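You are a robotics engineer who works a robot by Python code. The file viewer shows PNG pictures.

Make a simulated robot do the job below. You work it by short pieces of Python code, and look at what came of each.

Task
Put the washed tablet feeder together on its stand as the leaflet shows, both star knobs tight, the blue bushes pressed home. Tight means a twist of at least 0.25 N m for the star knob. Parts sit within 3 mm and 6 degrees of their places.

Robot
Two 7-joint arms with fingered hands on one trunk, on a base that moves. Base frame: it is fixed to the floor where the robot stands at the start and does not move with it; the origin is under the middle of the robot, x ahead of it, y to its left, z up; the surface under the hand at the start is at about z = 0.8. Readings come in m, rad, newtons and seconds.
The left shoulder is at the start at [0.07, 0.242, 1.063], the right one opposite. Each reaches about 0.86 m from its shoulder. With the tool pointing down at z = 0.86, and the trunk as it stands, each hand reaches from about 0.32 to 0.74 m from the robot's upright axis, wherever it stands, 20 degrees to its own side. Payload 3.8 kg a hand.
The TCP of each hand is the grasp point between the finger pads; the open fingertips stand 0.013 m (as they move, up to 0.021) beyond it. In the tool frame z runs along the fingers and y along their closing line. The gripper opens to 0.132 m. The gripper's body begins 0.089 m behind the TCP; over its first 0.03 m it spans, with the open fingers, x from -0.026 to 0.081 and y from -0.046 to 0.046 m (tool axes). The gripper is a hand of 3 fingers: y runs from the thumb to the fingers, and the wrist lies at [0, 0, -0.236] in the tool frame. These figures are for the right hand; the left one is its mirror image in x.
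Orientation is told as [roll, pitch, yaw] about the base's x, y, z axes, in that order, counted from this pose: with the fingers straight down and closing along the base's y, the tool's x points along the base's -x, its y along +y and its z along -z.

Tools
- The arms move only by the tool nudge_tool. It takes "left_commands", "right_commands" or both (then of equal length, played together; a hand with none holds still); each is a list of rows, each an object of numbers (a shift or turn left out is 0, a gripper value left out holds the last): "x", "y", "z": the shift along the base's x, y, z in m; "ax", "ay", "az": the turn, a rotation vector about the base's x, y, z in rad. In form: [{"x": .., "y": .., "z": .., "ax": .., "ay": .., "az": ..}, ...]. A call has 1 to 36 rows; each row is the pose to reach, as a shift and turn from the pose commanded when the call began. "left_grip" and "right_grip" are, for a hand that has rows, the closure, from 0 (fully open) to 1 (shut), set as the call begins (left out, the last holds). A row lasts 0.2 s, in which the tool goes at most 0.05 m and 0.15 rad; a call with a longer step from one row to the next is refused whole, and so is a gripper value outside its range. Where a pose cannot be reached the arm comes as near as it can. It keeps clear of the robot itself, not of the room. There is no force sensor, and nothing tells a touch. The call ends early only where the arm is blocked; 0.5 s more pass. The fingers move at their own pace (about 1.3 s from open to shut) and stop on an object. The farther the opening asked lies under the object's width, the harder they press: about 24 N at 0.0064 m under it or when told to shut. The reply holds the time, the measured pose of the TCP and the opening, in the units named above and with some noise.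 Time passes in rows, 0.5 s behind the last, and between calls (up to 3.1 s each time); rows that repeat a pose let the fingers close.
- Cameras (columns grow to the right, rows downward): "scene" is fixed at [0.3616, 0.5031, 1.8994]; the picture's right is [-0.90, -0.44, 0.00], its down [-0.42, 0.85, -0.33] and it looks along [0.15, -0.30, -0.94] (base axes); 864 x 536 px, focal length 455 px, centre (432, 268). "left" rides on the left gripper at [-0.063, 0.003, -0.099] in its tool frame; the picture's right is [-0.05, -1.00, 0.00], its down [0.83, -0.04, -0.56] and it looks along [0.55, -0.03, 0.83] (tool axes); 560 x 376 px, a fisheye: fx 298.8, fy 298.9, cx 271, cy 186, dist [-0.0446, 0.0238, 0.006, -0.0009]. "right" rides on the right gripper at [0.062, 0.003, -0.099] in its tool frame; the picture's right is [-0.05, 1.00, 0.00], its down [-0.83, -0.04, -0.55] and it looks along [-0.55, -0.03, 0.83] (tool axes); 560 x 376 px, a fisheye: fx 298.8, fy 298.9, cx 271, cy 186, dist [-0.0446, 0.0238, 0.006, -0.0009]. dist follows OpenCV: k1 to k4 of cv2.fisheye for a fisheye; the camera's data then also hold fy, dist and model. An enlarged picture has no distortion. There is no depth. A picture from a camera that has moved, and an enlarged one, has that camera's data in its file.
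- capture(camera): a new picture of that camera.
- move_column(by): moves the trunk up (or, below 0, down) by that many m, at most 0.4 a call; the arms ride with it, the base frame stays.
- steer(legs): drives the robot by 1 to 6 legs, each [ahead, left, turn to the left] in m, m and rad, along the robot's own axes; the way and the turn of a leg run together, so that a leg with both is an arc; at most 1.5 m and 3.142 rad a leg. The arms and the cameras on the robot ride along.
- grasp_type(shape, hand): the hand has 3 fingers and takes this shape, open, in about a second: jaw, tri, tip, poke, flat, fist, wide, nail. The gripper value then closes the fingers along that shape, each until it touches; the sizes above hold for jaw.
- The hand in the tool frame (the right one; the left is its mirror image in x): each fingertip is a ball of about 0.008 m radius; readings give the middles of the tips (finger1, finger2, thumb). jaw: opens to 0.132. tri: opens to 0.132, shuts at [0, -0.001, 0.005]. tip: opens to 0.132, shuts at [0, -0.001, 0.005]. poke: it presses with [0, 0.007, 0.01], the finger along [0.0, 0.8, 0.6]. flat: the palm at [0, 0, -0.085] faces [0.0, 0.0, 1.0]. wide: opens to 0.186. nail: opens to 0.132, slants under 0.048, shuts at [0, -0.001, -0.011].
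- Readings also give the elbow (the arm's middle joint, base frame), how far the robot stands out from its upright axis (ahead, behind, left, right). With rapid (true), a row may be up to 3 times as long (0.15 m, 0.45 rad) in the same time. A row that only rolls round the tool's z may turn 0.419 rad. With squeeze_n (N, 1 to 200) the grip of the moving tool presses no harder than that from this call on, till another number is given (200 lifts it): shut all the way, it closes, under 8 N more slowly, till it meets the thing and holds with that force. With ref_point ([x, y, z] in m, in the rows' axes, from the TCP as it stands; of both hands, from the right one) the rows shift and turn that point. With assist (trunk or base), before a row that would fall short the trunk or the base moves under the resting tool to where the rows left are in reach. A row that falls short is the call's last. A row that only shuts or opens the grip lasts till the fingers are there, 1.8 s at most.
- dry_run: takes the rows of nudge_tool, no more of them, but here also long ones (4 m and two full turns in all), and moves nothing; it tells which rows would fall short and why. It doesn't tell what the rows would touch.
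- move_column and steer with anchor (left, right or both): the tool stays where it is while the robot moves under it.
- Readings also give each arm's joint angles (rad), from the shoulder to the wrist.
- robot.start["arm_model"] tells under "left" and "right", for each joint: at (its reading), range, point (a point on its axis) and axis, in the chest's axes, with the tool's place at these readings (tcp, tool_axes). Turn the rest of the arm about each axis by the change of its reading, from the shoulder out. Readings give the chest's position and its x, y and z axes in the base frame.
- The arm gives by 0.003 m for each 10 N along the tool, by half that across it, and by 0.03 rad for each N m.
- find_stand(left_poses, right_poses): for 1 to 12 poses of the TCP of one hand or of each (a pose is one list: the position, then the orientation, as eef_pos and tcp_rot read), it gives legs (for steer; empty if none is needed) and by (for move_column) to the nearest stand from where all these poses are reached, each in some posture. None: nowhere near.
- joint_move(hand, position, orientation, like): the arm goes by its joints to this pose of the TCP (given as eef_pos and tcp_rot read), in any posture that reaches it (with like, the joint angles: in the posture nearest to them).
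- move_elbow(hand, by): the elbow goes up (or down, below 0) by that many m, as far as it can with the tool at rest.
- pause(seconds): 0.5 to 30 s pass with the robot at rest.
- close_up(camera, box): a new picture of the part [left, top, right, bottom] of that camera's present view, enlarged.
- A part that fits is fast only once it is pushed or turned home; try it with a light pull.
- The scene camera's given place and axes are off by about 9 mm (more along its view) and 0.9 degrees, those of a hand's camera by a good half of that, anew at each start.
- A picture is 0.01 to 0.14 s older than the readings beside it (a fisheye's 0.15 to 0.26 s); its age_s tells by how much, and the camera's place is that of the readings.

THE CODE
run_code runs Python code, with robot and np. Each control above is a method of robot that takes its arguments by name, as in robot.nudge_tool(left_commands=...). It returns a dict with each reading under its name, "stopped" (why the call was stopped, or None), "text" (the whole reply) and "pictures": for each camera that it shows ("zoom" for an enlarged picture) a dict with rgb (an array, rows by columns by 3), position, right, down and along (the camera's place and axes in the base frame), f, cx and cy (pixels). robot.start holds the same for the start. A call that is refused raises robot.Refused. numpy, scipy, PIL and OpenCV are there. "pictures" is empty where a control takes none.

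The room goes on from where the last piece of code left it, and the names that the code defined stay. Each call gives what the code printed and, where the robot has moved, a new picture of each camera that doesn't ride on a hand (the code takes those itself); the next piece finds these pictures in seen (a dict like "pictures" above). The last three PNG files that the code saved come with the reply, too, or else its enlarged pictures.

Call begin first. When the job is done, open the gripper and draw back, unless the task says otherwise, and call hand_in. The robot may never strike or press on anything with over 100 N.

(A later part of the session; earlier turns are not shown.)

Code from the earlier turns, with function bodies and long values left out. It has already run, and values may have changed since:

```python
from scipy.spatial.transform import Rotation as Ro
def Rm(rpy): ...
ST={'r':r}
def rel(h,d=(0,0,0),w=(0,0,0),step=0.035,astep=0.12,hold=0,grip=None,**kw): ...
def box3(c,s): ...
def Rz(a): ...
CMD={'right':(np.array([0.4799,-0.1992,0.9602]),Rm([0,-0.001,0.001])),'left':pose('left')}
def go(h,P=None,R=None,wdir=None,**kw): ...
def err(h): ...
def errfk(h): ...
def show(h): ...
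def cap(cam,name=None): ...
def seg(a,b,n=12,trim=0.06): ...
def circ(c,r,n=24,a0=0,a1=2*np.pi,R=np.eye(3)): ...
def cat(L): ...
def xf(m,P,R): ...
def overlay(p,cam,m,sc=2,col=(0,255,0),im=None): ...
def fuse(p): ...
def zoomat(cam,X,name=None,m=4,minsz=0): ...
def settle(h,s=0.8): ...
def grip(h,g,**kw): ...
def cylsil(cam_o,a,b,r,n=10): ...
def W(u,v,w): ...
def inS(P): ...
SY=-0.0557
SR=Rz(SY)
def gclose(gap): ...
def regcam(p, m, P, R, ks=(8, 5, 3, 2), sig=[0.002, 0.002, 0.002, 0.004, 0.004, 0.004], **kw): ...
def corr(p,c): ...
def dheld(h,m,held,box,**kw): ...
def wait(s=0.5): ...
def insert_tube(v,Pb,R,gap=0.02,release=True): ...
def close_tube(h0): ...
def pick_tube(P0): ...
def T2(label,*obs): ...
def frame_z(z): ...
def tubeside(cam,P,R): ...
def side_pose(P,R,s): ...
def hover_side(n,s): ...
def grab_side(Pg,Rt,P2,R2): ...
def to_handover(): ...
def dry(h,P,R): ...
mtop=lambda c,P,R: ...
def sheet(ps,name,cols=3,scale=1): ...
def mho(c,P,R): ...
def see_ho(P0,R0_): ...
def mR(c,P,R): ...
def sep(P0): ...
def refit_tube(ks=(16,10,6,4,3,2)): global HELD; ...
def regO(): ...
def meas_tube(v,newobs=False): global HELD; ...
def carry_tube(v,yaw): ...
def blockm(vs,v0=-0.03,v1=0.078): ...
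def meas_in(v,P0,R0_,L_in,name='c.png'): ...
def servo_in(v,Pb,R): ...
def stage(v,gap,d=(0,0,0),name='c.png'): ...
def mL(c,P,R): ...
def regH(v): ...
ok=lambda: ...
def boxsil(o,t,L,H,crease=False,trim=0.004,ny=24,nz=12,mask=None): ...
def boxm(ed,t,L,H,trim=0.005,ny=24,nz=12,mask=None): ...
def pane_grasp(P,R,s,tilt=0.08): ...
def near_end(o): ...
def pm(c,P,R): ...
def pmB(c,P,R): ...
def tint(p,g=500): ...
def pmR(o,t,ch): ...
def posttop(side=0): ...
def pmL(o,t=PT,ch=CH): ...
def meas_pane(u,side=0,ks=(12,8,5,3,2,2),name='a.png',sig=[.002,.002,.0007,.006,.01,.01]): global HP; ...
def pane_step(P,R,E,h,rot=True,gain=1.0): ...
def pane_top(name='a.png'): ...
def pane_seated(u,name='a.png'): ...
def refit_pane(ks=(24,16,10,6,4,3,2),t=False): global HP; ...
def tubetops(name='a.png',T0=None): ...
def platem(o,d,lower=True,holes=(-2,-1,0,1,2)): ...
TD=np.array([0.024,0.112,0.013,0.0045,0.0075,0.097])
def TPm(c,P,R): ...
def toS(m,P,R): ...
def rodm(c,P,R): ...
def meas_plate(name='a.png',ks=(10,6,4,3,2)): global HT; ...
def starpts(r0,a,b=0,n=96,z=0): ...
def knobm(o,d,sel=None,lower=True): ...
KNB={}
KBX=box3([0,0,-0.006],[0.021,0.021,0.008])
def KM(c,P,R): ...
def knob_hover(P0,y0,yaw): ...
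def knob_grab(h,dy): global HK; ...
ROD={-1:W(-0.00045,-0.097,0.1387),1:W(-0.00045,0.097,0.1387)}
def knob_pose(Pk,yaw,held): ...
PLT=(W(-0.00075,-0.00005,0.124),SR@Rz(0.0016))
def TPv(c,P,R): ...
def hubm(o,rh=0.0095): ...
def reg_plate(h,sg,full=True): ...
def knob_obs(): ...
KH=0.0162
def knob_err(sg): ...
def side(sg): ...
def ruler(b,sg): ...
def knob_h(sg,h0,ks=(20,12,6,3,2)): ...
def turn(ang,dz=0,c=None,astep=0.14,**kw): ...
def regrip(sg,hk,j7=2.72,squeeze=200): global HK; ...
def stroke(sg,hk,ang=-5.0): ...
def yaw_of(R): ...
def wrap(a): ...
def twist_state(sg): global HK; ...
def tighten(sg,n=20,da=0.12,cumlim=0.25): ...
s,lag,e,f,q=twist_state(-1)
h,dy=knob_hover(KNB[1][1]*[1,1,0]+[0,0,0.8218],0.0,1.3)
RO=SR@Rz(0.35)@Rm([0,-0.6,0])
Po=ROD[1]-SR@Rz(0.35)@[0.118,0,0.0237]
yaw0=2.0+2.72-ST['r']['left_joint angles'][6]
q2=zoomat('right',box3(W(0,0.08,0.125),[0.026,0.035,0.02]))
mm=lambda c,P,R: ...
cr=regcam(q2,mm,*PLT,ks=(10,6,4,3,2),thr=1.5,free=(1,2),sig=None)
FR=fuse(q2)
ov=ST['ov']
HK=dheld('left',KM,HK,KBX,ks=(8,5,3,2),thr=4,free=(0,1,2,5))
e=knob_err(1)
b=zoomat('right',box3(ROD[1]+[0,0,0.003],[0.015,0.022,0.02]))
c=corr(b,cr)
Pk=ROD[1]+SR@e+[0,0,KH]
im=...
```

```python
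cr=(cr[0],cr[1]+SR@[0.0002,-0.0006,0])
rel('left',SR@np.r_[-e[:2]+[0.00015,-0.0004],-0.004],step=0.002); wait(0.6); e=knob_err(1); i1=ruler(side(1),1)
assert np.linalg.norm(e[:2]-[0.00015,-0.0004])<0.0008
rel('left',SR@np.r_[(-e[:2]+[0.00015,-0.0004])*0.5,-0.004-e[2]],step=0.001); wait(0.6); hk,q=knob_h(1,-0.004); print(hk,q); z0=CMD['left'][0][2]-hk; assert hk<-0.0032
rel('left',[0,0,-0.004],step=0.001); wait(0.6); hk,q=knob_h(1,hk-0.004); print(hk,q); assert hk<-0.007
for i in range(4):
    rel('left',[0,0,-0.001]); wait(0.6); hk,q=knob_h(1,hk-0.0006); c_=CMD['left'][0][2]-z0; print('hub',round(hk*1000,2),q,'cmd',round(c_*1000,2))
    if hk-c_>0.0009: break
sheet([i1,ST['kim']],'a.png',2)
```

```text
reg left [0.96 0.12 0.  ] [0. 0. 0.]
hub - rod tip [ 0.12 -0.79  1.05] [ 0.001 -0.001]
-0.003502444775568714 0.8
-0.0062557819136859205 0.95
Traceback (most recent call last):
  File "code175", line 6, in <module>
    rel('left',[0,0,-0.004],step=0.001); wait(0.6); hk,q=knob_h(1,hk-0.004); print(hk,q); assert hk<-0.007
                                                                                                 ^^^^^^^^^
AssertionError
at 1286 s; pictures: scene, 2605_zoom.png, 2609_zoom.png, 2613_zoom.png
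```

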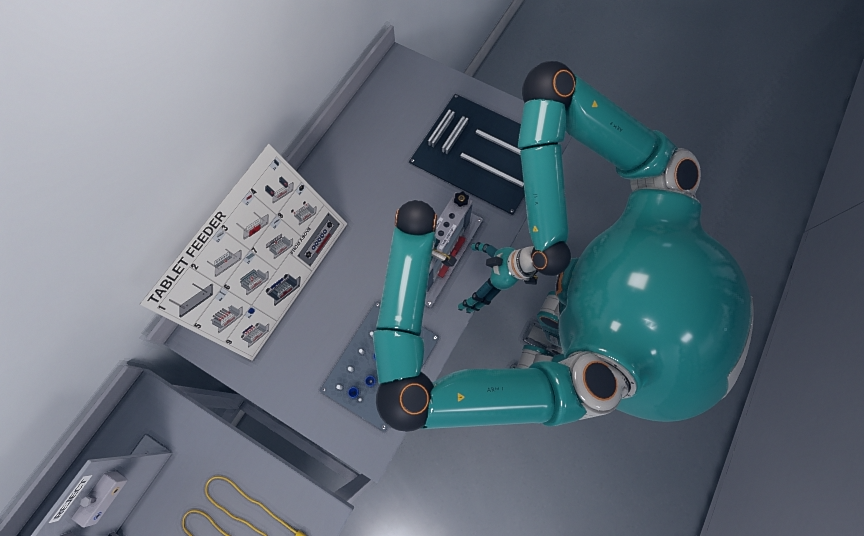

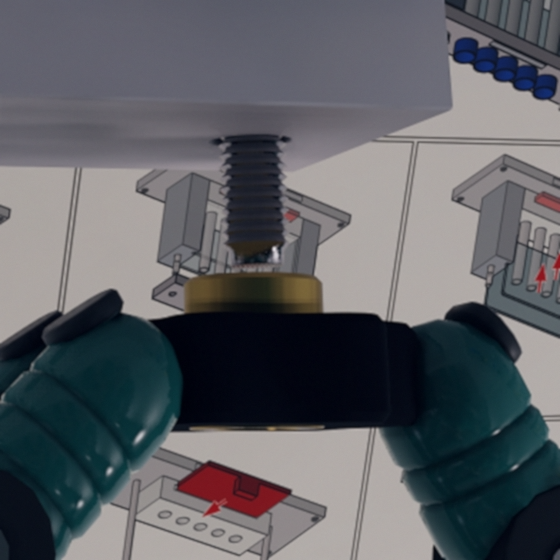

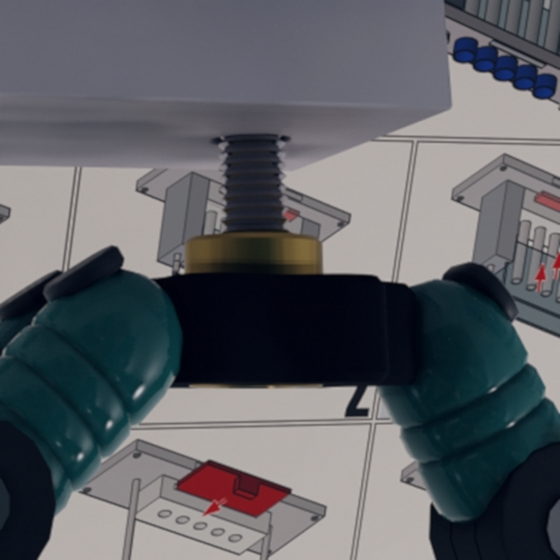

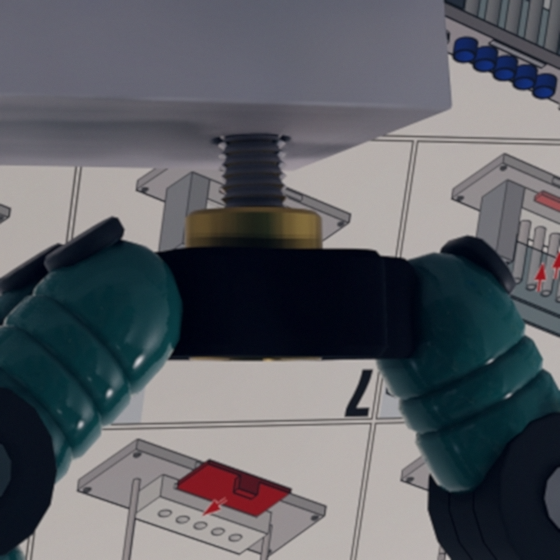

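```python
H2=dheld('left',KM,HK,KBX,ks=(8,5,3,2),thr=4); ov=ST['ov']; print(H2[0]*1000,H2[1][:,2]); e=knob_err(1); print(err('left'),errfk('left'))
Pc=CMD['left'][0]+CMD['left'][1]@HK[0]; print('cmd knob',SR.T@(Pc-[0,0,KH]-ROD[1])*1000)
b=zoomat('right',box3(ROD[1]+[0,0,0.0],[0.015,0.022,0.018])); b['_f']=FR; c=corr(b,cr); Pk=ROD[1]+[0,0,KH+hk]
im=overlay(b,c,xf(hubm(c['position']-Pk,0.008),Pk,np.eye(3)),sc=1.5,col=(255,0,0),im=overlay(b,c,seg(ROD[1]-[0,0,0.015],ROD[1]+[0,0,0.01],25),sc=1.5))
sheet([ov[0],im[::-1,::-1].copy()],'a.png',2)
```

```text
shift in hand [0.21 0.08 0.09] [  2.9 -58.8  -1.1] err [-1.   1.   0.9  0.3  0.5 -0.1] [-1.1 -0.5  1.5]
[-0.3471  1.5455  0.2483] [ 0.0793  0.0108 -0.9968]
  reg left [0.58 0.75 0.  ] [0. 0. 0.]
hub - rod tip [ 0.54 -1.14 -7.16] [0.001 0.001]
[-1.0094  1.0166  0.8907  0.2614  0.5198 -0.0799] [-1.1208 -0.5481  1.4925 -0.0564  1.1607  0.0241]
cmd knob [ 1.6111 -0.2254 -7.9496]
at 1286 s; pictures: a.png
```

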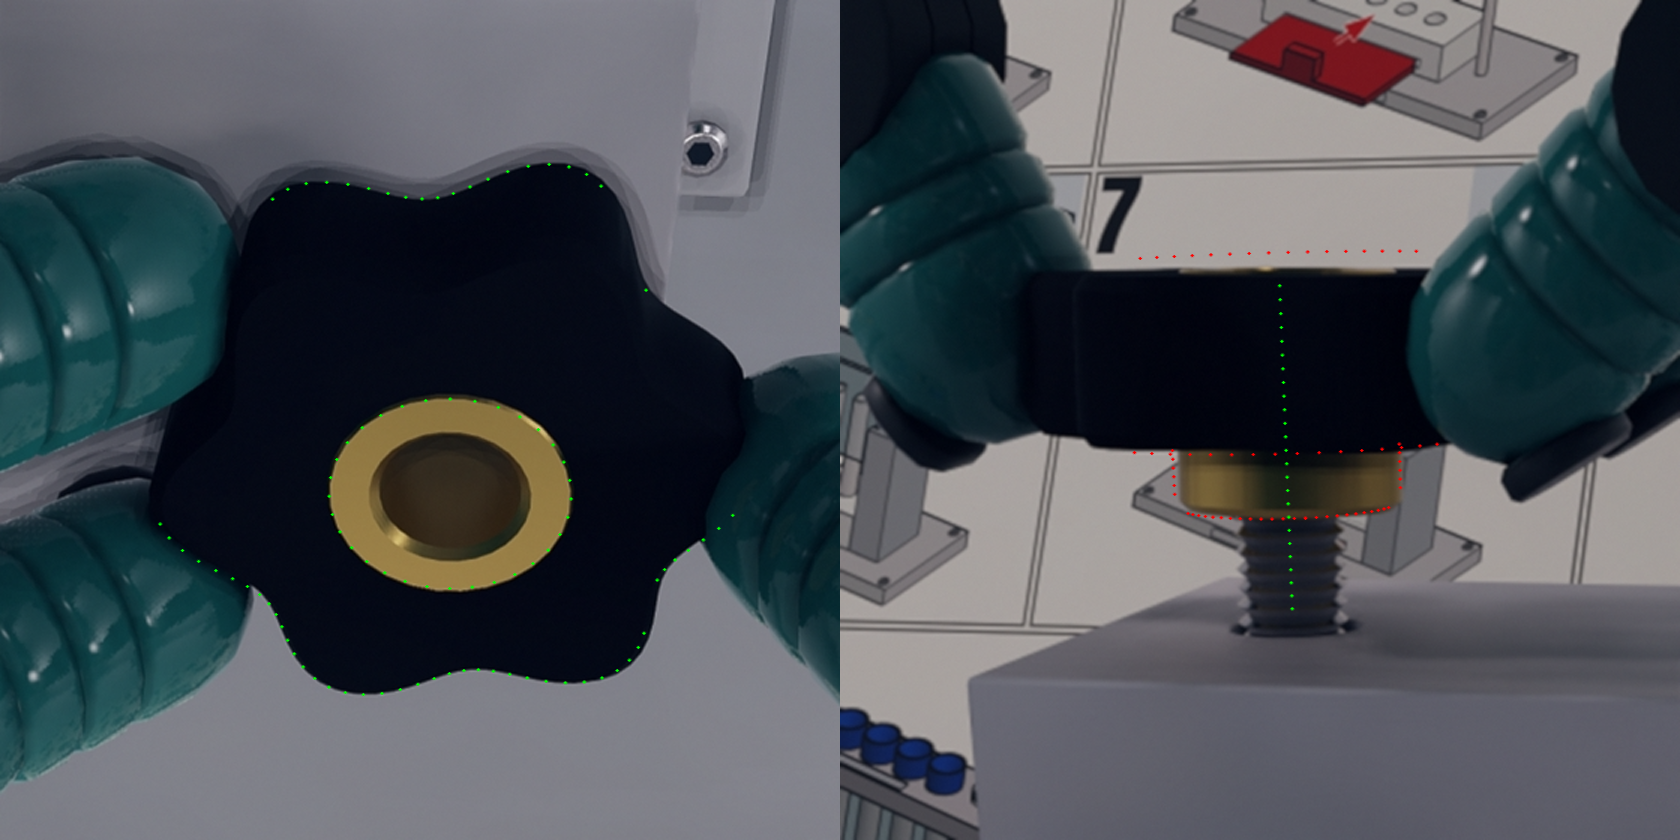

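```python
def knob_check(sg,hk):
    H2=dheld('left',KM,HK,KBX,ks=(8,5,3,2),thr=4); ov=ST['ov']; hk,q=knob_h(sg,hk); e=knob_err(sg)
    print('in hand',H2[0]*1000,H2[1][:2,2]*1000,'hub',hk*1000,q,'cmd',(CMD['left'][0][2]-z0)*1000)
    b=zoomat('right',box3(ROD[sg]+[0,0,0.0],[0.015,0.022,0.018])); b['_f']=FR; c=corr(b,cr); Pk=ROD[sg]+[0,0,KH+hk]
    im=overlay(b,c,xf(hubm(c['position']-Pk,0.008),Pk,np.eye(3)),sc=1.5,col=(255,0,0)); sheet([ov[0],im[::-1,::-1].copy()],'a.png',2); return hk
rel('left',SR@[-0.0012,0.0004,0.002],step=0.001); wait(0.6); hk=knob_check(1,-0.006)
```

```text
shift in hand [0.16 0.04 0.18] [  0.9 -26.8   1.1] err [ 0.4 -1.6  0.2  0.3  0.5 -0.1] [-0.1 -0.5  0.4]
  reg left [0.58 0.24 0.  ] [0. 0. 0.]
hub - rod tip [-0.09 -0.92 -6.07] [0. 0.]
in hand [-0.3901  1.5077  0.3415] [47.4043  8.8649] hub -5.91761020159165 0.8 cmd -5.502444775568716
at 1287 s; pictures: scene, a.png
```

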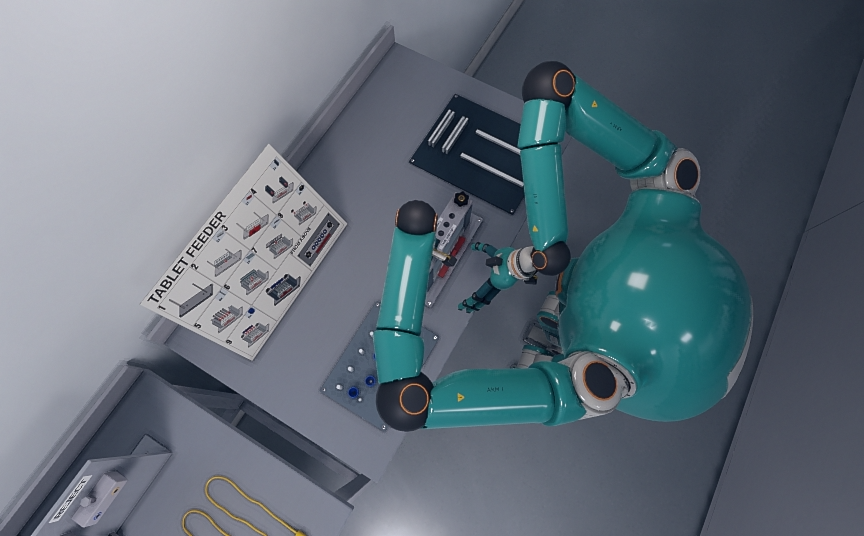

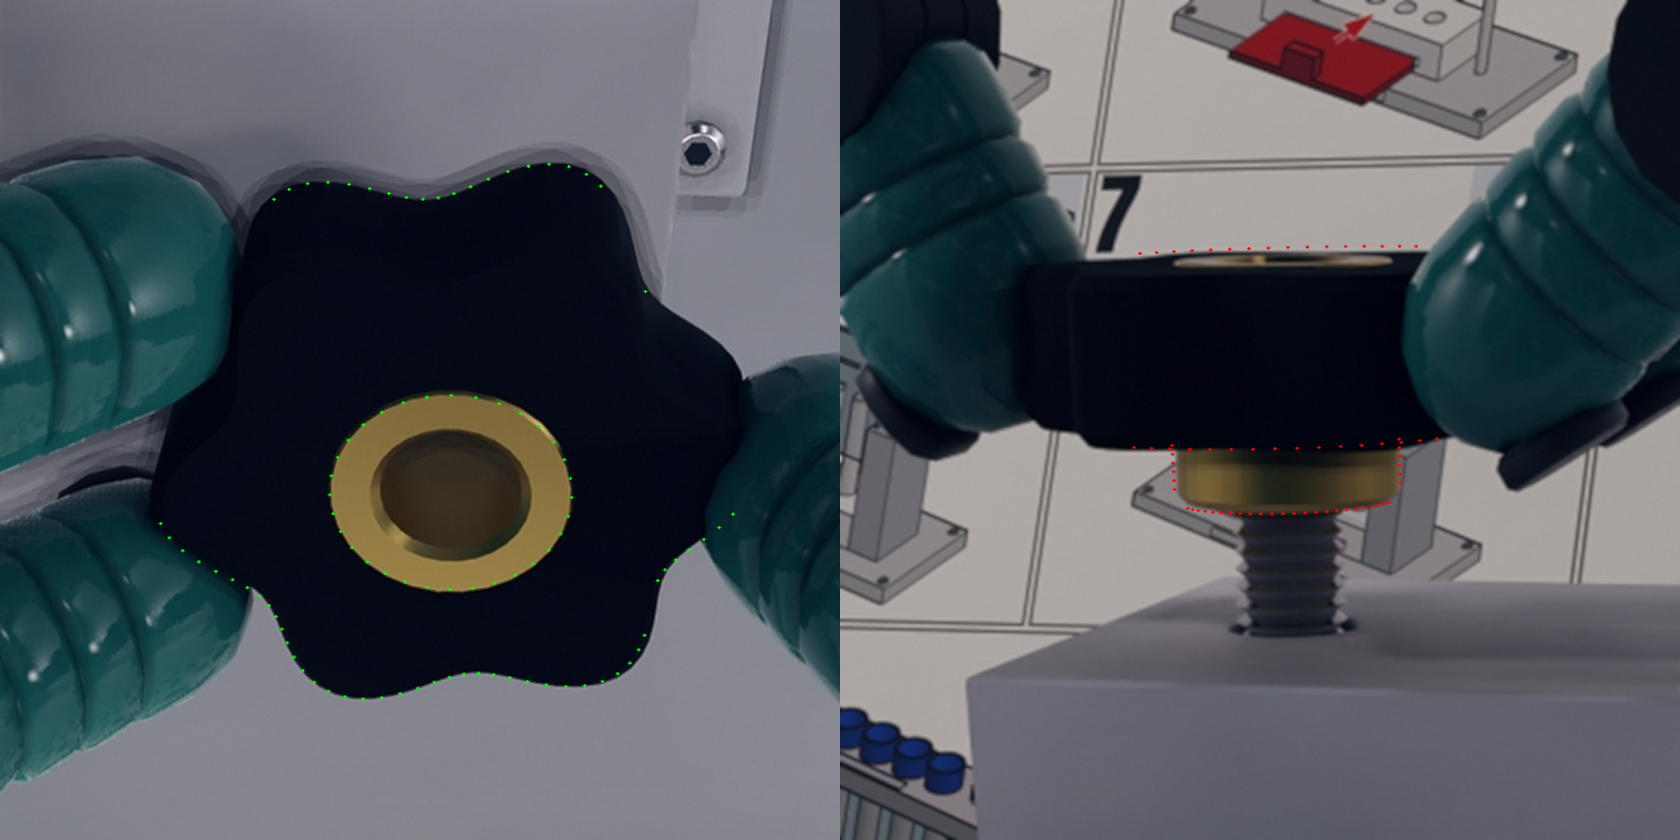

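```python
rel('left',SR@[-0.0004,0.0004,0]); wait(0.5); z0=CMD['left'][0][2]+0.0058
for i in range(6):
    rel('left',[0,0,-0.001]); wait(0.6); hk,q=knob_h(1,hk-0.0006); c_=CMD['left'][0][2]-z0; print('hub',round(hk*1000,2),q,'cmd',round(c_*1000,2))
    if hk-c_>0.0009: break
hk=knob_check(1,hk)
```

```text
hub -7.04 0.8 cmd -6.8
hub -8.17 0.85 cmd -7.8
hub -9.8 0.95 cmd -8.8
hub -9.74 0.9 cmd -9.8
hub -9.72 1.0 cmd -10.8
   shift in hand [ 0.15  0.08 -0.  ] [-11.8 -26.2  -1.1] err [ 0.8 -0.3  1.6 -0.7  0.6 -0.1] [-0.6 -1.2  1. ]
  reg left [0.8  1.09 0.  ] [0. 0. 0.]
hub - rod tip [ -0.84  -0.92 -10.25] [0.001 0.002]
in hand [-0.4009  1.5489  0.1577] [46.8699 -3.8865] hub -9.714942124744109 1.0 cmd -10.800000000000033
at 1294 s; pictures: scene, a.png
```

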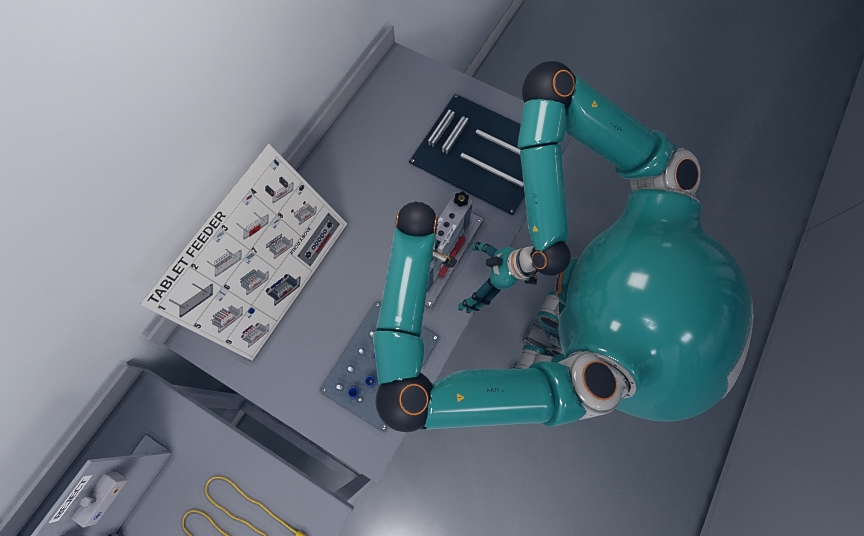

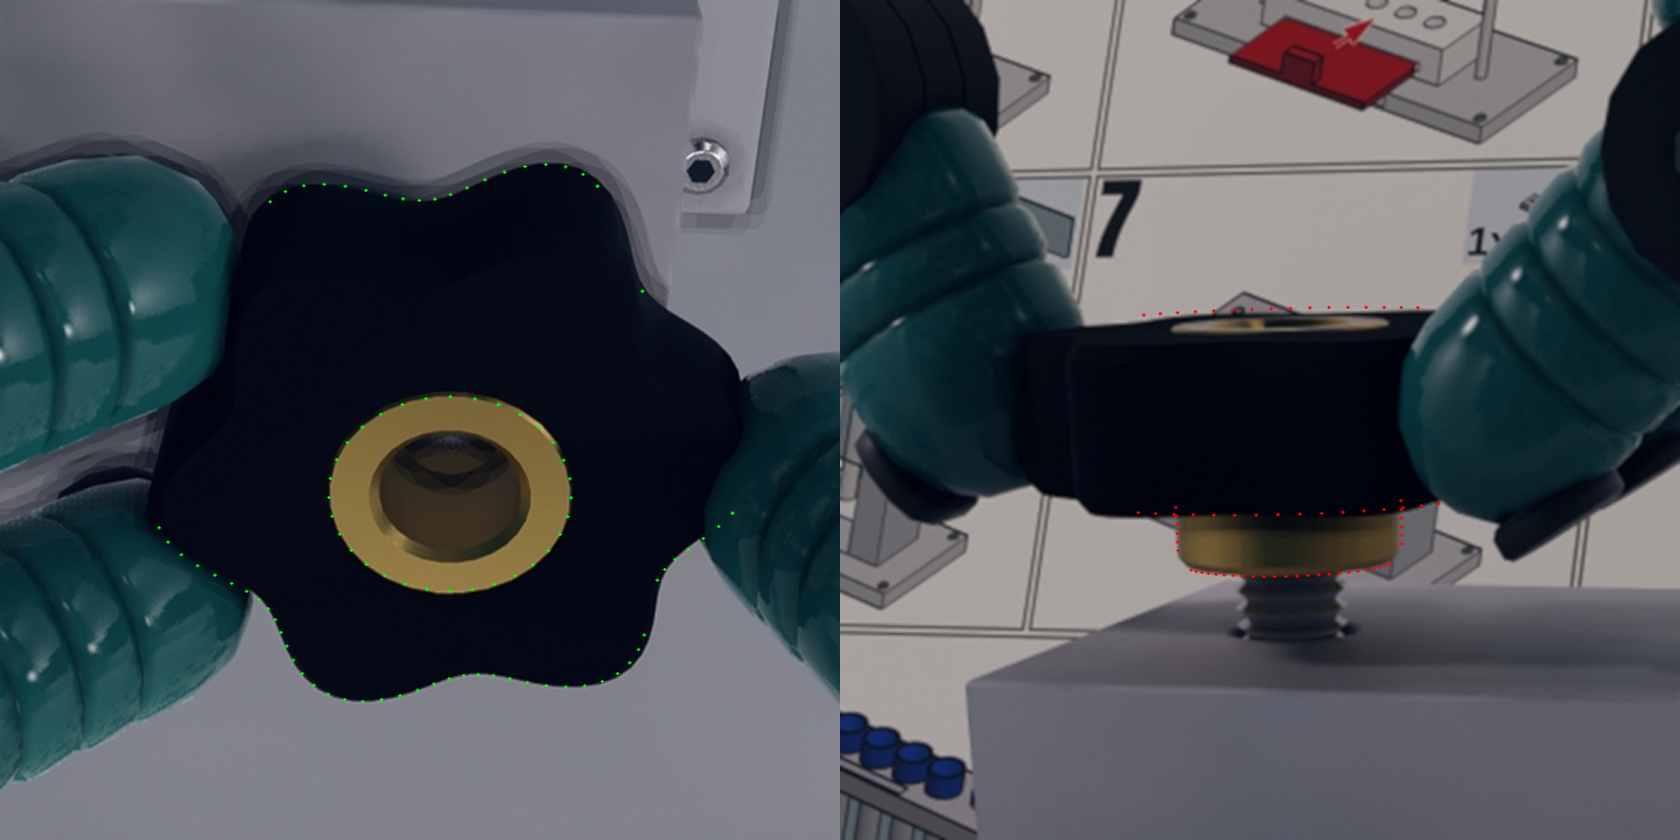

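```python
KOFF=(CMD['left'][0]+CMD['left'][1]@HK[0]-ROD[1])*[1,1,0]; print(KOFF*1000)
ims=[]
h0=hk; hk=stroke(1,hk); ims.append(ST['kim']); assert h0-hk>0.0006
for i in range(3):
    regrip(1,hk); hk=stroke(1,hk); ims.append(ST['kim'])
sheet(ims,'a.png',2,0.7)
```

```text
[0.0431 0.5731 0.    ]
   shift in hand [0.04 0.23 0.  ] [ -0.   -0.  -30.5] err [ 0.1 -0.4  0.8  0.8 -7.6 -3.2] [ 0.1 -0.8  2.9]
hub -10.84 0.85 j7 -2.19 gap 0.0311
  knob in open hand [-0.18  0.7   0.7 ]
   shift in hand [0.38 0.28 0.  ] [-0.  -0.  27.8] err [ 1.   1.   1.   2.8 -1.4  4.9] [ 0.6  1.4 -0.2]
   shift in hand [ 0.   -0.19  0.  ] [ 0.  0. 22.] err [ 0.8 -0.5  0.7 -0.8 -1.8  0.9] [-0.5 -0.   0.3]
hub -11.02 0.95 j7 -2.269 gap 0.0312
  knob in open hand [-0.79  0.68  0.7 ]
   shift in hand [0.61 0.89 0.  ] [ -0.   -0.  -10.2] err [ 1.6  1.4  0.5 -2.3 -1.7 -3.1] [ 0.2  1.4 -0. ]
   shift in hand [-0.11  0.08  0.  ] [ -0.   0. -32.] err [ 1.2  0.9  1.4  1.  -2.7  1.9] [ 1.1 -0.4 -0.2]
hub -12.33 0.8 j7 -2.271 gap 0.0289
  knob in open hand [-0.9  0.6  0.7]
   shift in hand [0.55 0.54 0.  ] [0.  0.  3.4] err [ 0.8  2.1 -0.1 -2.   0.3  4.9] [1.6 1.  0.3]
   shift in hand [0.02 0.16 0.  ] [ 0.   0.  25.4] err [ 0.6 -0.7  0.7  1.9 -3.1  2.9] [ 0.7 -0.6  0.1]
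hub -12.65 0.65 j7 -2.272 gap 0.0293
at 1356 s; pictures: scene, a.png
```

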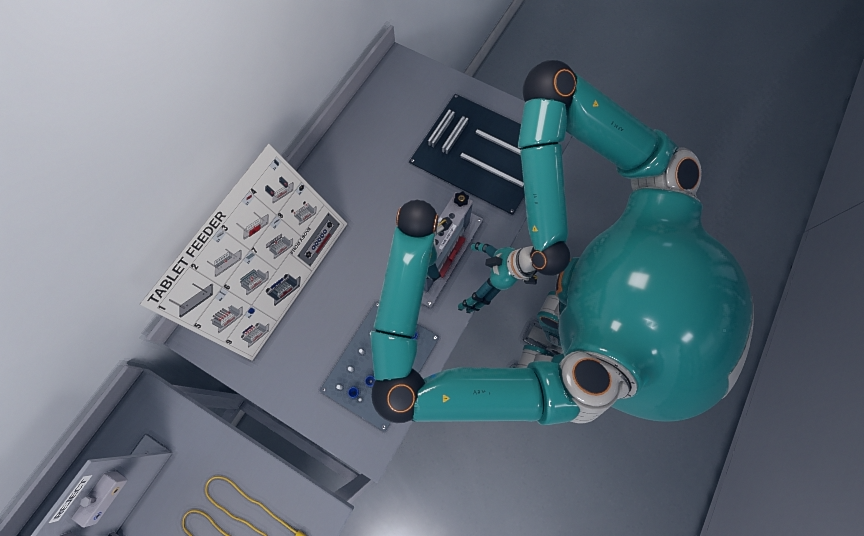

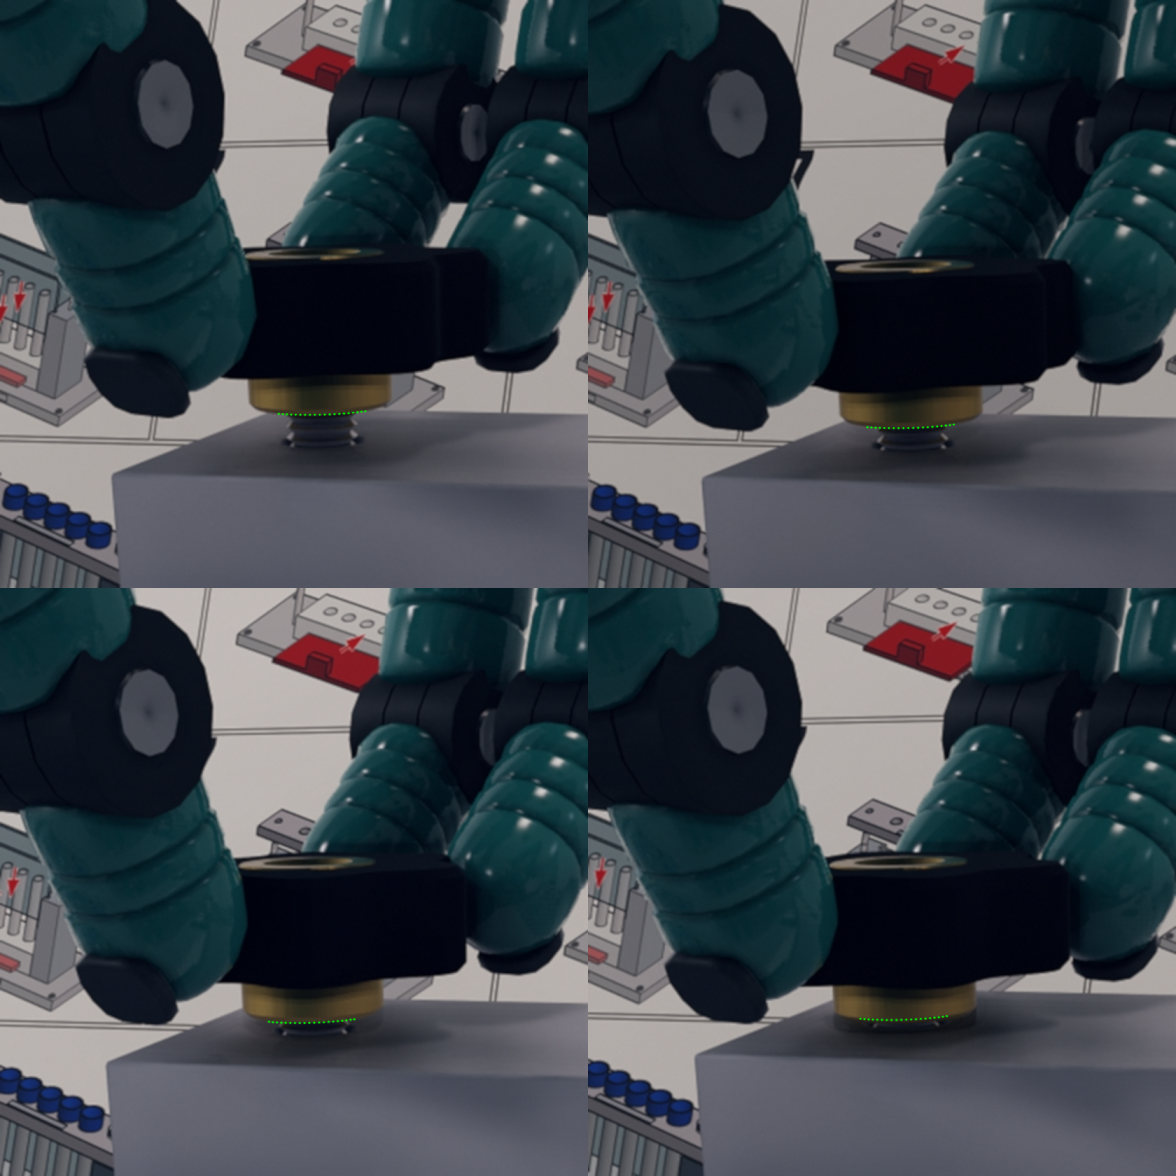

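```python
def rereg(sg):
    global cr,FR
    q2=zoomat('right',box3(W(0,sg*0.08,0.122),[0.026,0.035,0.014])); m=lambda c,P,R:cat([seg([-0.024,sg*0.02,0],[-0.024,sg*0.11,0],30),seg([-0.024,sg*0.112,0],[0.01,sg*0.112,0],10),seg([-0.024,sg*0.112,-0.001],[-0.024,sg*0.112,-0.013],10),circ([0,sg*0.052,0],0.0075,24)])
    cr=regcam(q2,m,*PLT,ks=(12,8,5,3,2),thr=1.5,free=(1,2),sig=None); FR=fuse(q2); return ST['ov'][0][::-1,::-1].copy()
im=rereg(1); hk,q=knob_h(1,-0.0133,ks=(12,6,3,2)); print(hk*1000,q); show('left'); show('right')
sheet([im,ST['kim']],'a.png',2)
```

```text
reg right [ 0.   -0.51  0.35] [0. 0. 0.]
-13.503443635145441 0.65
left cmd [0.5349 0.2275 0.9559] [ 0.     0.    -2.011] err [ 0.6 -0.7  0.7  1.9 -3.1  2.9] gap 0.0293 q [ 1.95  1.03 -1.07  1.87 -1.4   1.76 -2.27] t 1355.8
right cmd [0.4234 0.1939 0.9286] [ 0.    -0.6    0.294] err [-0.6  0.5  1.4 -1.9  0.5  0.6] gap 0.1315 q [ 2.56  0.5  -1.61  2.27  1.3  -1.32  0.54] t 1355.8
at 1356 s; pictures: a.png
```

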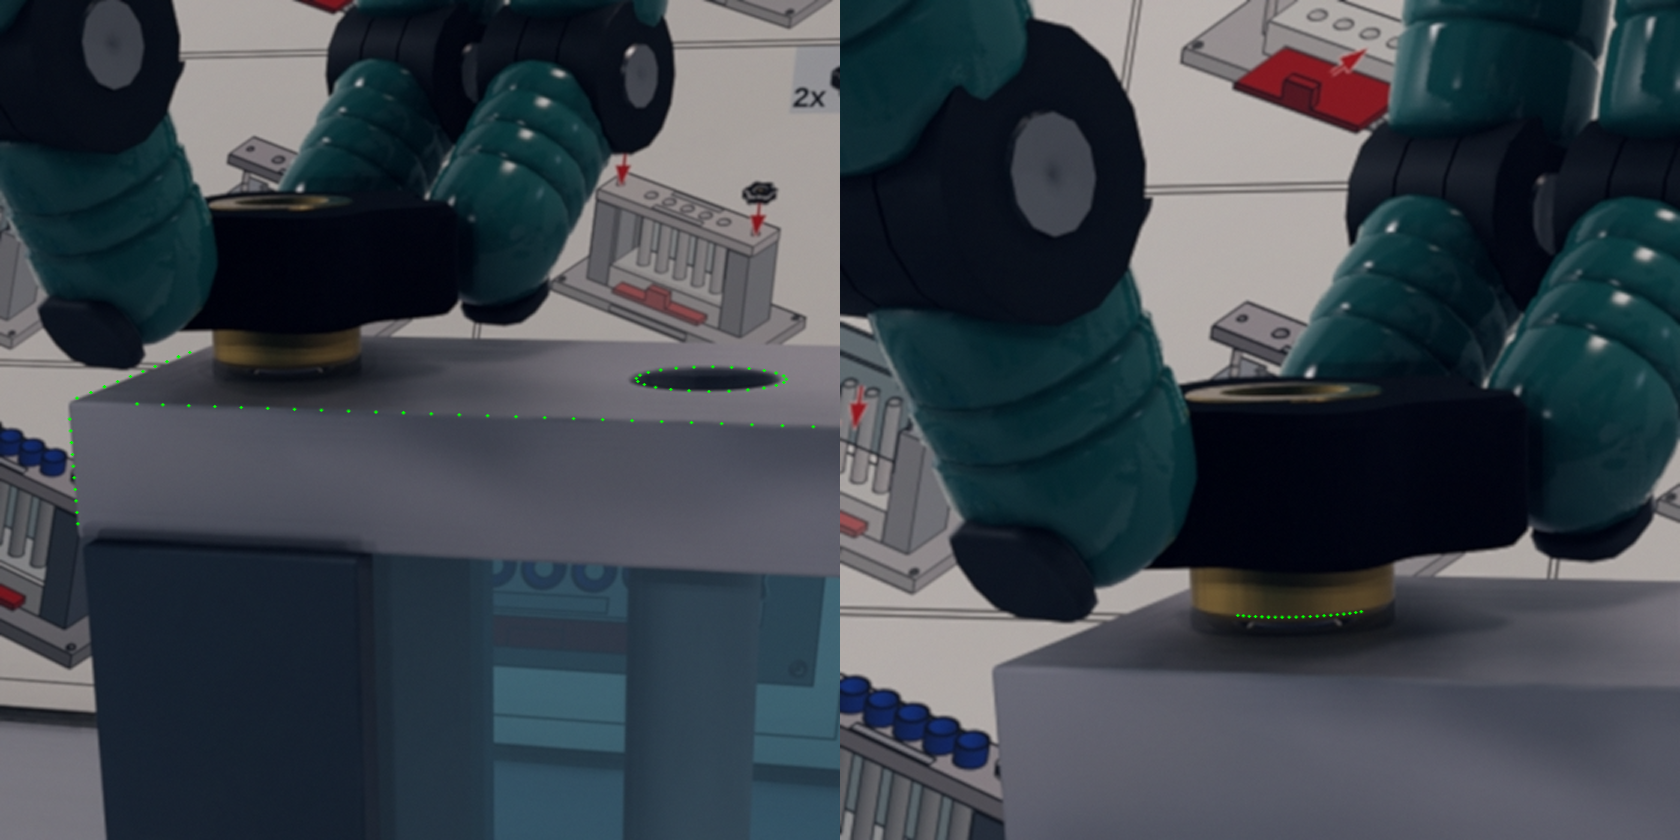

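```python
KOFF=np.array([0.0002,0.0003,0])
regrip(1,-0.0136); turn(-5.0,-0.001); wait(0.5); s,lag,e,f,q=twist_state(1); print('after stroke: slip',s*1000,'lag',lag*1000)
regrip(1,-0.0146,j7=2.5)
for i in range(34):
    turn(-0.12,0,astep=0.04); wait(0.5); s,lag,e,f,q=twist_state(1); LG=[lag] if i==0 else LG+[lag]
    print('j7 %.2f slip %.0f lag %.1f read %.1f fk %.1f q %.2f'%(ST['r']['left_joint angles'][6],s*1000,lag*1000,e,f,q))
    if len(LG)>2 and np.mean(LG[-3:])>0.018 or lag>0.026: break
im=rereg(1); hk,q=knob_h(1,-0.0147,ks=(6,3,2)); print(hk*1000); sheet([ST['kim'],ST['kov']],'a.png',2)
```

```text
knob in open hand [-0.79 -0.07  0.7 ]
   shift in hand [0.75 0.35 0.  ] [  0.   -0.  -41.7] err [ 0.2  0.4 -0.2  3.3  1.5 -2.1] [0.9 0.2 0.7]
after stroke: slip -105.07435629626514 lag 5.161402020230632
  knob in open hand [-0.73  0.78  0.7 ]
   shift in hand [0.04 0.5  0.  ] [  0.    0.  -23.2] err [ 1.3  1.1 -0.1 -0.4 -0.9 -0.1] [1.6 0.7 0.4]
j7 2.33 slip -4 lag 3.3 read 4.9 fk 3.6 q 0.52
j7 2.21 slip 5 lag 5.6 read 6.9 fk 6.8 q 0.54
j7 2.09 slip -26 lag 4.2 read 2.9 fk 5.9 q 0.64
j7 1.98 slip -32 lag 4.2 read 3.9 fk 6.7 q 0.61
j7 1.86 slip -3 lag 3.1 read 3.9 fk 3.2 q 0.59
j7 1.74 slip 6 lag 3.9 read 3.9 fk 5.2 q 0.64
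j7 1.62 slip -11 lag -0.4 read -0.1 fk -0.6 q 0.59
j7 1.50 slip -1 lag -1.2 read -0.1 fk 1.3 q 0.62
j7 1.39 slip -2 lag 7.0 read 7.9 fk 7.2 q 0.55
j7 1.27 slip -7 lag 4.5 read 4.9 fk 5.6 q 0.58
j7 1.15 slip 4 lag 3.0 read 2.9 fk 4.2 q 0.58
j7 1.03 slip -4 lag 4.6 read 7.9 fk 4.8 q 0.62
j7 0.92 slip -7 lag 7.3 read 7.9 fk 8.7 q 0.60
j7 0.80 slip -2 lag 6.7 read 8.9 fk 7.5 q 0.60
j7 0.68 slip -7 lag 4.3 read 3.9 fk 5.7 q 0.66
j7 0.56 slip -4 lag 7.0 read 6.9 fk 9.9 q 0.64
j7 0.44 slip -9 lag 6.3 read 7.9 fk 6.3 q 0.64
j7 0.33 slip -4 lag 9.2 read 9.9 fk 10.5 q 0.60
j7 0.21 slip -8 lag 8.6 read 9.9 fk 10.6 q 0.57
j7 0.08 slip -5 lag 4.3 read 6.9 fk 4.1 q 0.59
j7 -0.03 slip -8 lag 7.1 read 6.9 fk 7.4 q 0.64
j7 -0.14 slip -6 lag 13.3 read 14.9 fk 15.5 q 0.60
j7 -0.26 slip -10 lag 13.6 read 16.9 fk 16.6 q 0.57
j7 -0.38 slip -18 lag 11.9 read 12.9 fk 13.7 q 0.59
j7 -0.50 slip -13 lag 14.5 read 15.9 fk 16.0 q 0.57
j7 -0.62 slip -19 lag 11.1 read 10.9 fk 12.9 q 0.59
j7 -0.74 slip -21 lag 12.6 read 13.9 fk 14.1 q 0.64
j7 -0.85 slip -21 lag 13.5 read 13.9 fk 15.6 q 0.63
j7 -0.98 slip -16 lag 12.0 read 13.9 fk 12.7 q 0.65
j7 -1.09 slip -17 lag 12.2 read 14.9 fk 14.1 q 0.64
j7 -1.22 slip -144 lag 7.4 read 6.9 fk 8.3 q 0.50
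j7 -1.34 slip -92 lag 10.6 read 11.9 fk 11.6 q 0.48
j7 -1.45 slip -47 lag 19.1 read 17.9 fk 18.9 q 0.53
j7 -1.57 slip -9 lag 18.9 read 18.9 fk 19.1 q 0.48
  reg right [ 0.   -0.39  0.57] [0. 0. 0.]
-14.789163259861681
at 1432 s; pictures: scene, a.png
```

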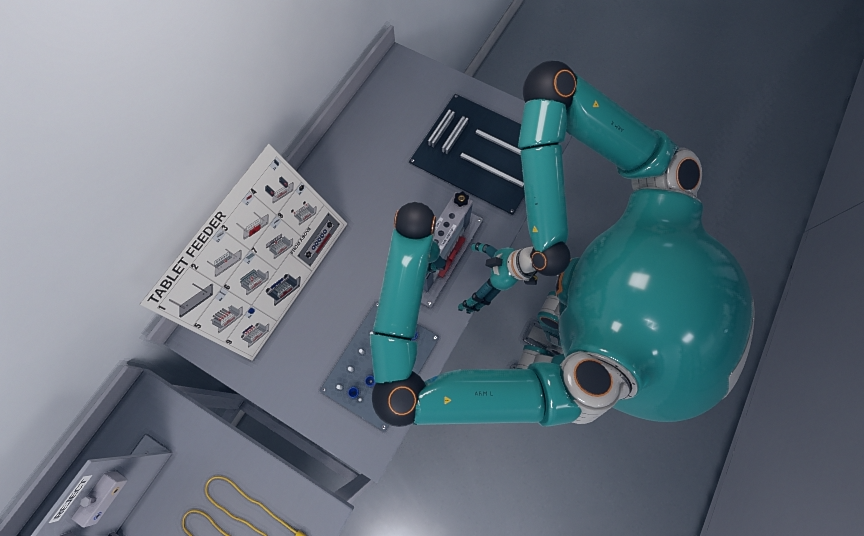

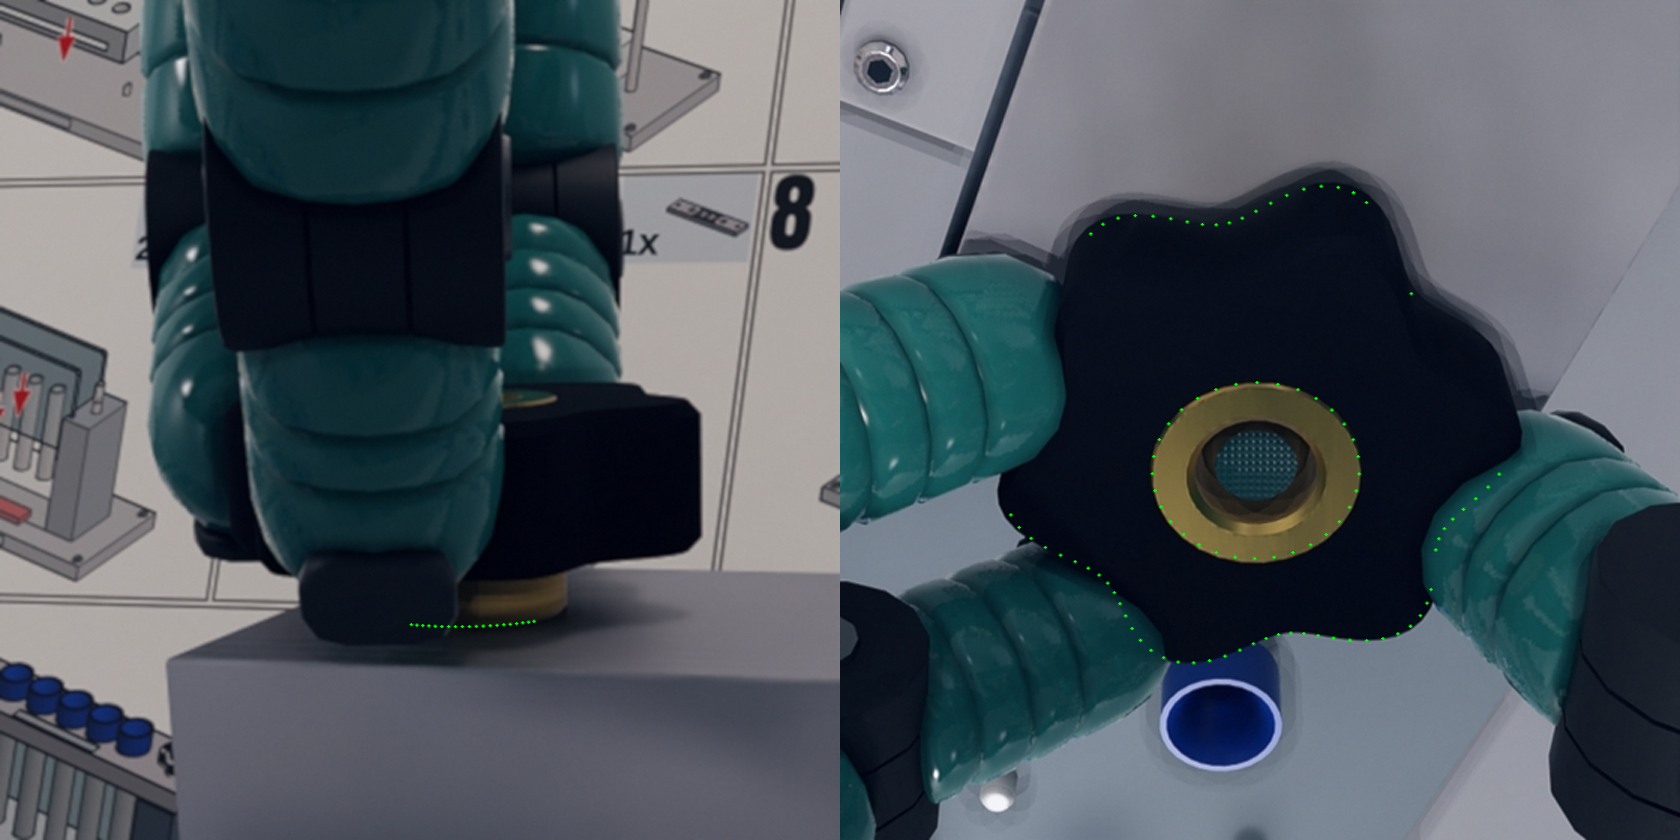

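```python
regrip(1,-0.0147,j7=1.2); s,lag,e,f,q=twist_state(1); print('at rest',lag*1000)
LG=[]
for i in range(9):
    turn(-0.1,0,astep=0.035); wait(0.5); s,lag,e,f,q=twist_state(1); LG.append(lag)
    print('j7 %.2f slip %.0f lag %.1f read %.1f fk %.1f q %.2f'%(ST['r']['left_joint angles'][6],s*1000,lag*1000,e,f,q),(HK[0]*1000).round(1))
    if len(LG)>2 and np.mean(LG[-3:])>0.0185 or lag>0.026: break
sheet([ST['kov']],'a.png',1)
```

```text
knob in open hand [ 0.07 -0.59  0.7 ]
   shift in hand [-0.12  0.37  0.  ] [0.  0.  1.3] err [ 0.4  0.1  0.9 -1.7  3.2 -8.1] [0.9 0.3 0. ]
at rest -6.174285010907443
j7 1.08 slip -82 lag 7.6 read 8.9 fk 8.8 q 0.67 [-0.2  0.8  0.7]
j7 0.98 slip -96 lag 10.1 read 12.9 fk 11.4 q 0.65 [-1.   0.7  0.7]
j7 0.89 slip -97 lag 14.8 read 15.9 fk 16.8 q 0.59 [-2.   0.8  0.7]
j7 0.79 slip -44 lag 13.8 read 16.9 fk 14.6 q 0.59 [-2.2  0.7  0.7]
j7 0.70 slip -44 lag 16.0 read 17.9 fk 15.6 q 0.67 [-3.   0.8  0.7]
j7 0.60 slip -110 lag 9.9 read 9.9 fk 10.5 q 0.67 [-5.   0.2  0.7]
j7 0.50 slip -95 lag 11.6 read 10.9 fk 11.2 q 0.70 [-6.  -0.2  0.7]
j7 0.41 slip -91 lag 11.6 read 11.9 fk 11.9 q 0.68 [-6.9  0.1  0.7]
j7 0.30 slip -99 lag 0.7 read 2.9 fk -0.0 q 0.68 [-8.8 -0.1  0.7]
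at 1454 s; pictures: scene, a.png
```

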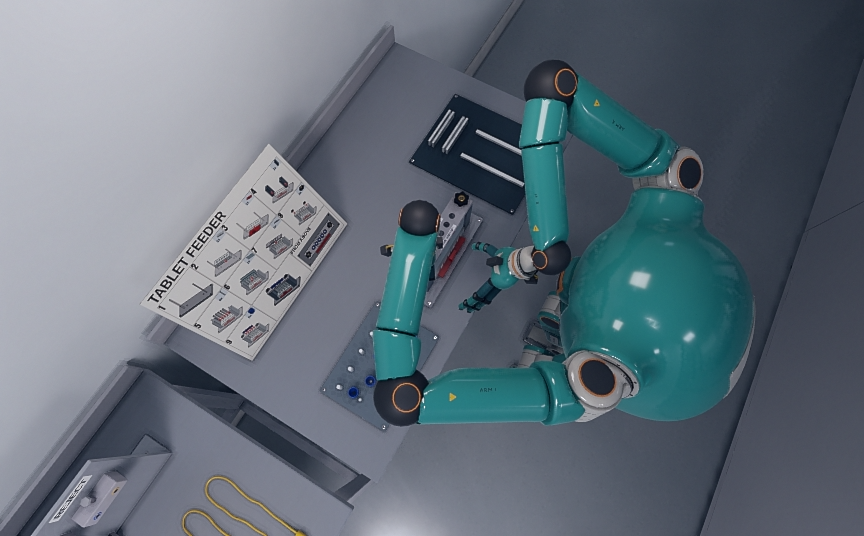

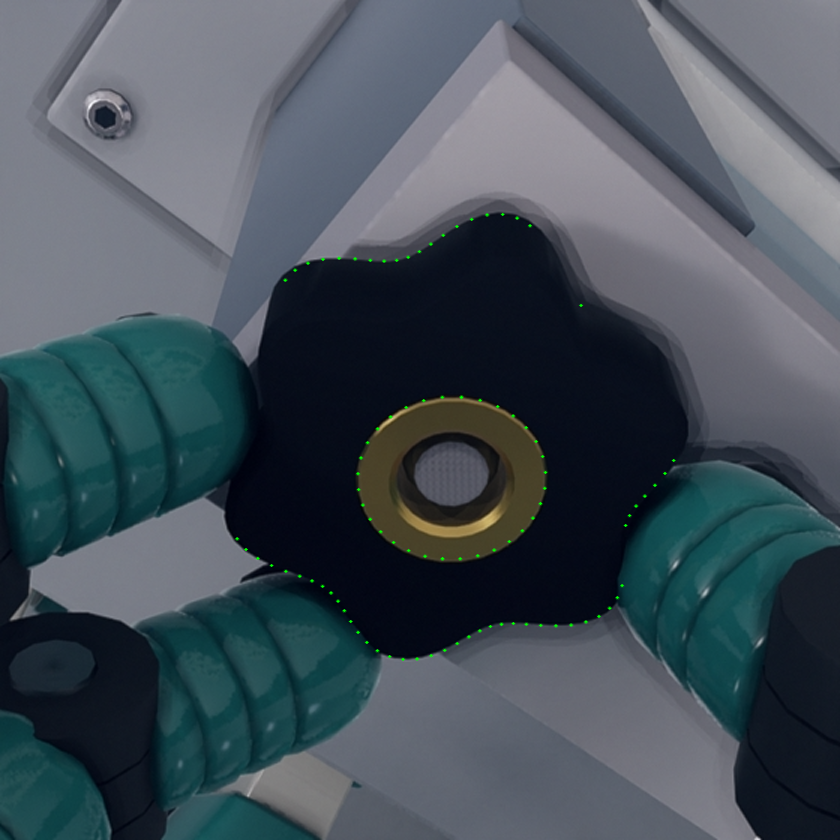

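```python
print('err',err('left'),errfk('left'),'tcp-rod',(CMD['left'][0]-ROD[1])*1000,np.ravel(ST['r']['left_fingertips']))
grip('left',gclose(0.06)); wait(0.7); print('err',err('left'),np.ravel(ST['r']['left_fingertips']))
rel('left',[0,0,0.04],step=0.012); go('left',W(0,0.03,0.21),[0,0,SY+np.pi],grip=0.0); wait(1.0)
im=rereg(1); hk,q=knob_h(1,-0.0147,ks=(6,3,2)); print(hk*1000)
sheet([im,ST['kim']],'a.png',2); sheet([cap('left')],'b.png',1,2)
```

```text
err [-4.9444 -6.9527  0.     -4.127   4.4685  2.9186] [-5.8128 -6.1097 -0.8822 -5.1377  4.3244 -0.0017] tcp-rod [-1.0064  1.478   2.2   ] [-0.0118  0.0235  0.0047  0.0116  0.0126  0.0033 -0.0001 -0.0239  0.0021]
err [-0.7444 -0.5527  0.4    -0.2911 -1.3839 -2.0849] [-0.0122  0.038   0.0052  0.0121  0.0388  0.0052 -0.0003 -0.039   0.0038]
  reg right [ 0.   -0.41  0.4 ] [0. 0. 0.]
-14.819318587286801
at 1463 s; pictures: scene, a.png, b.png
```

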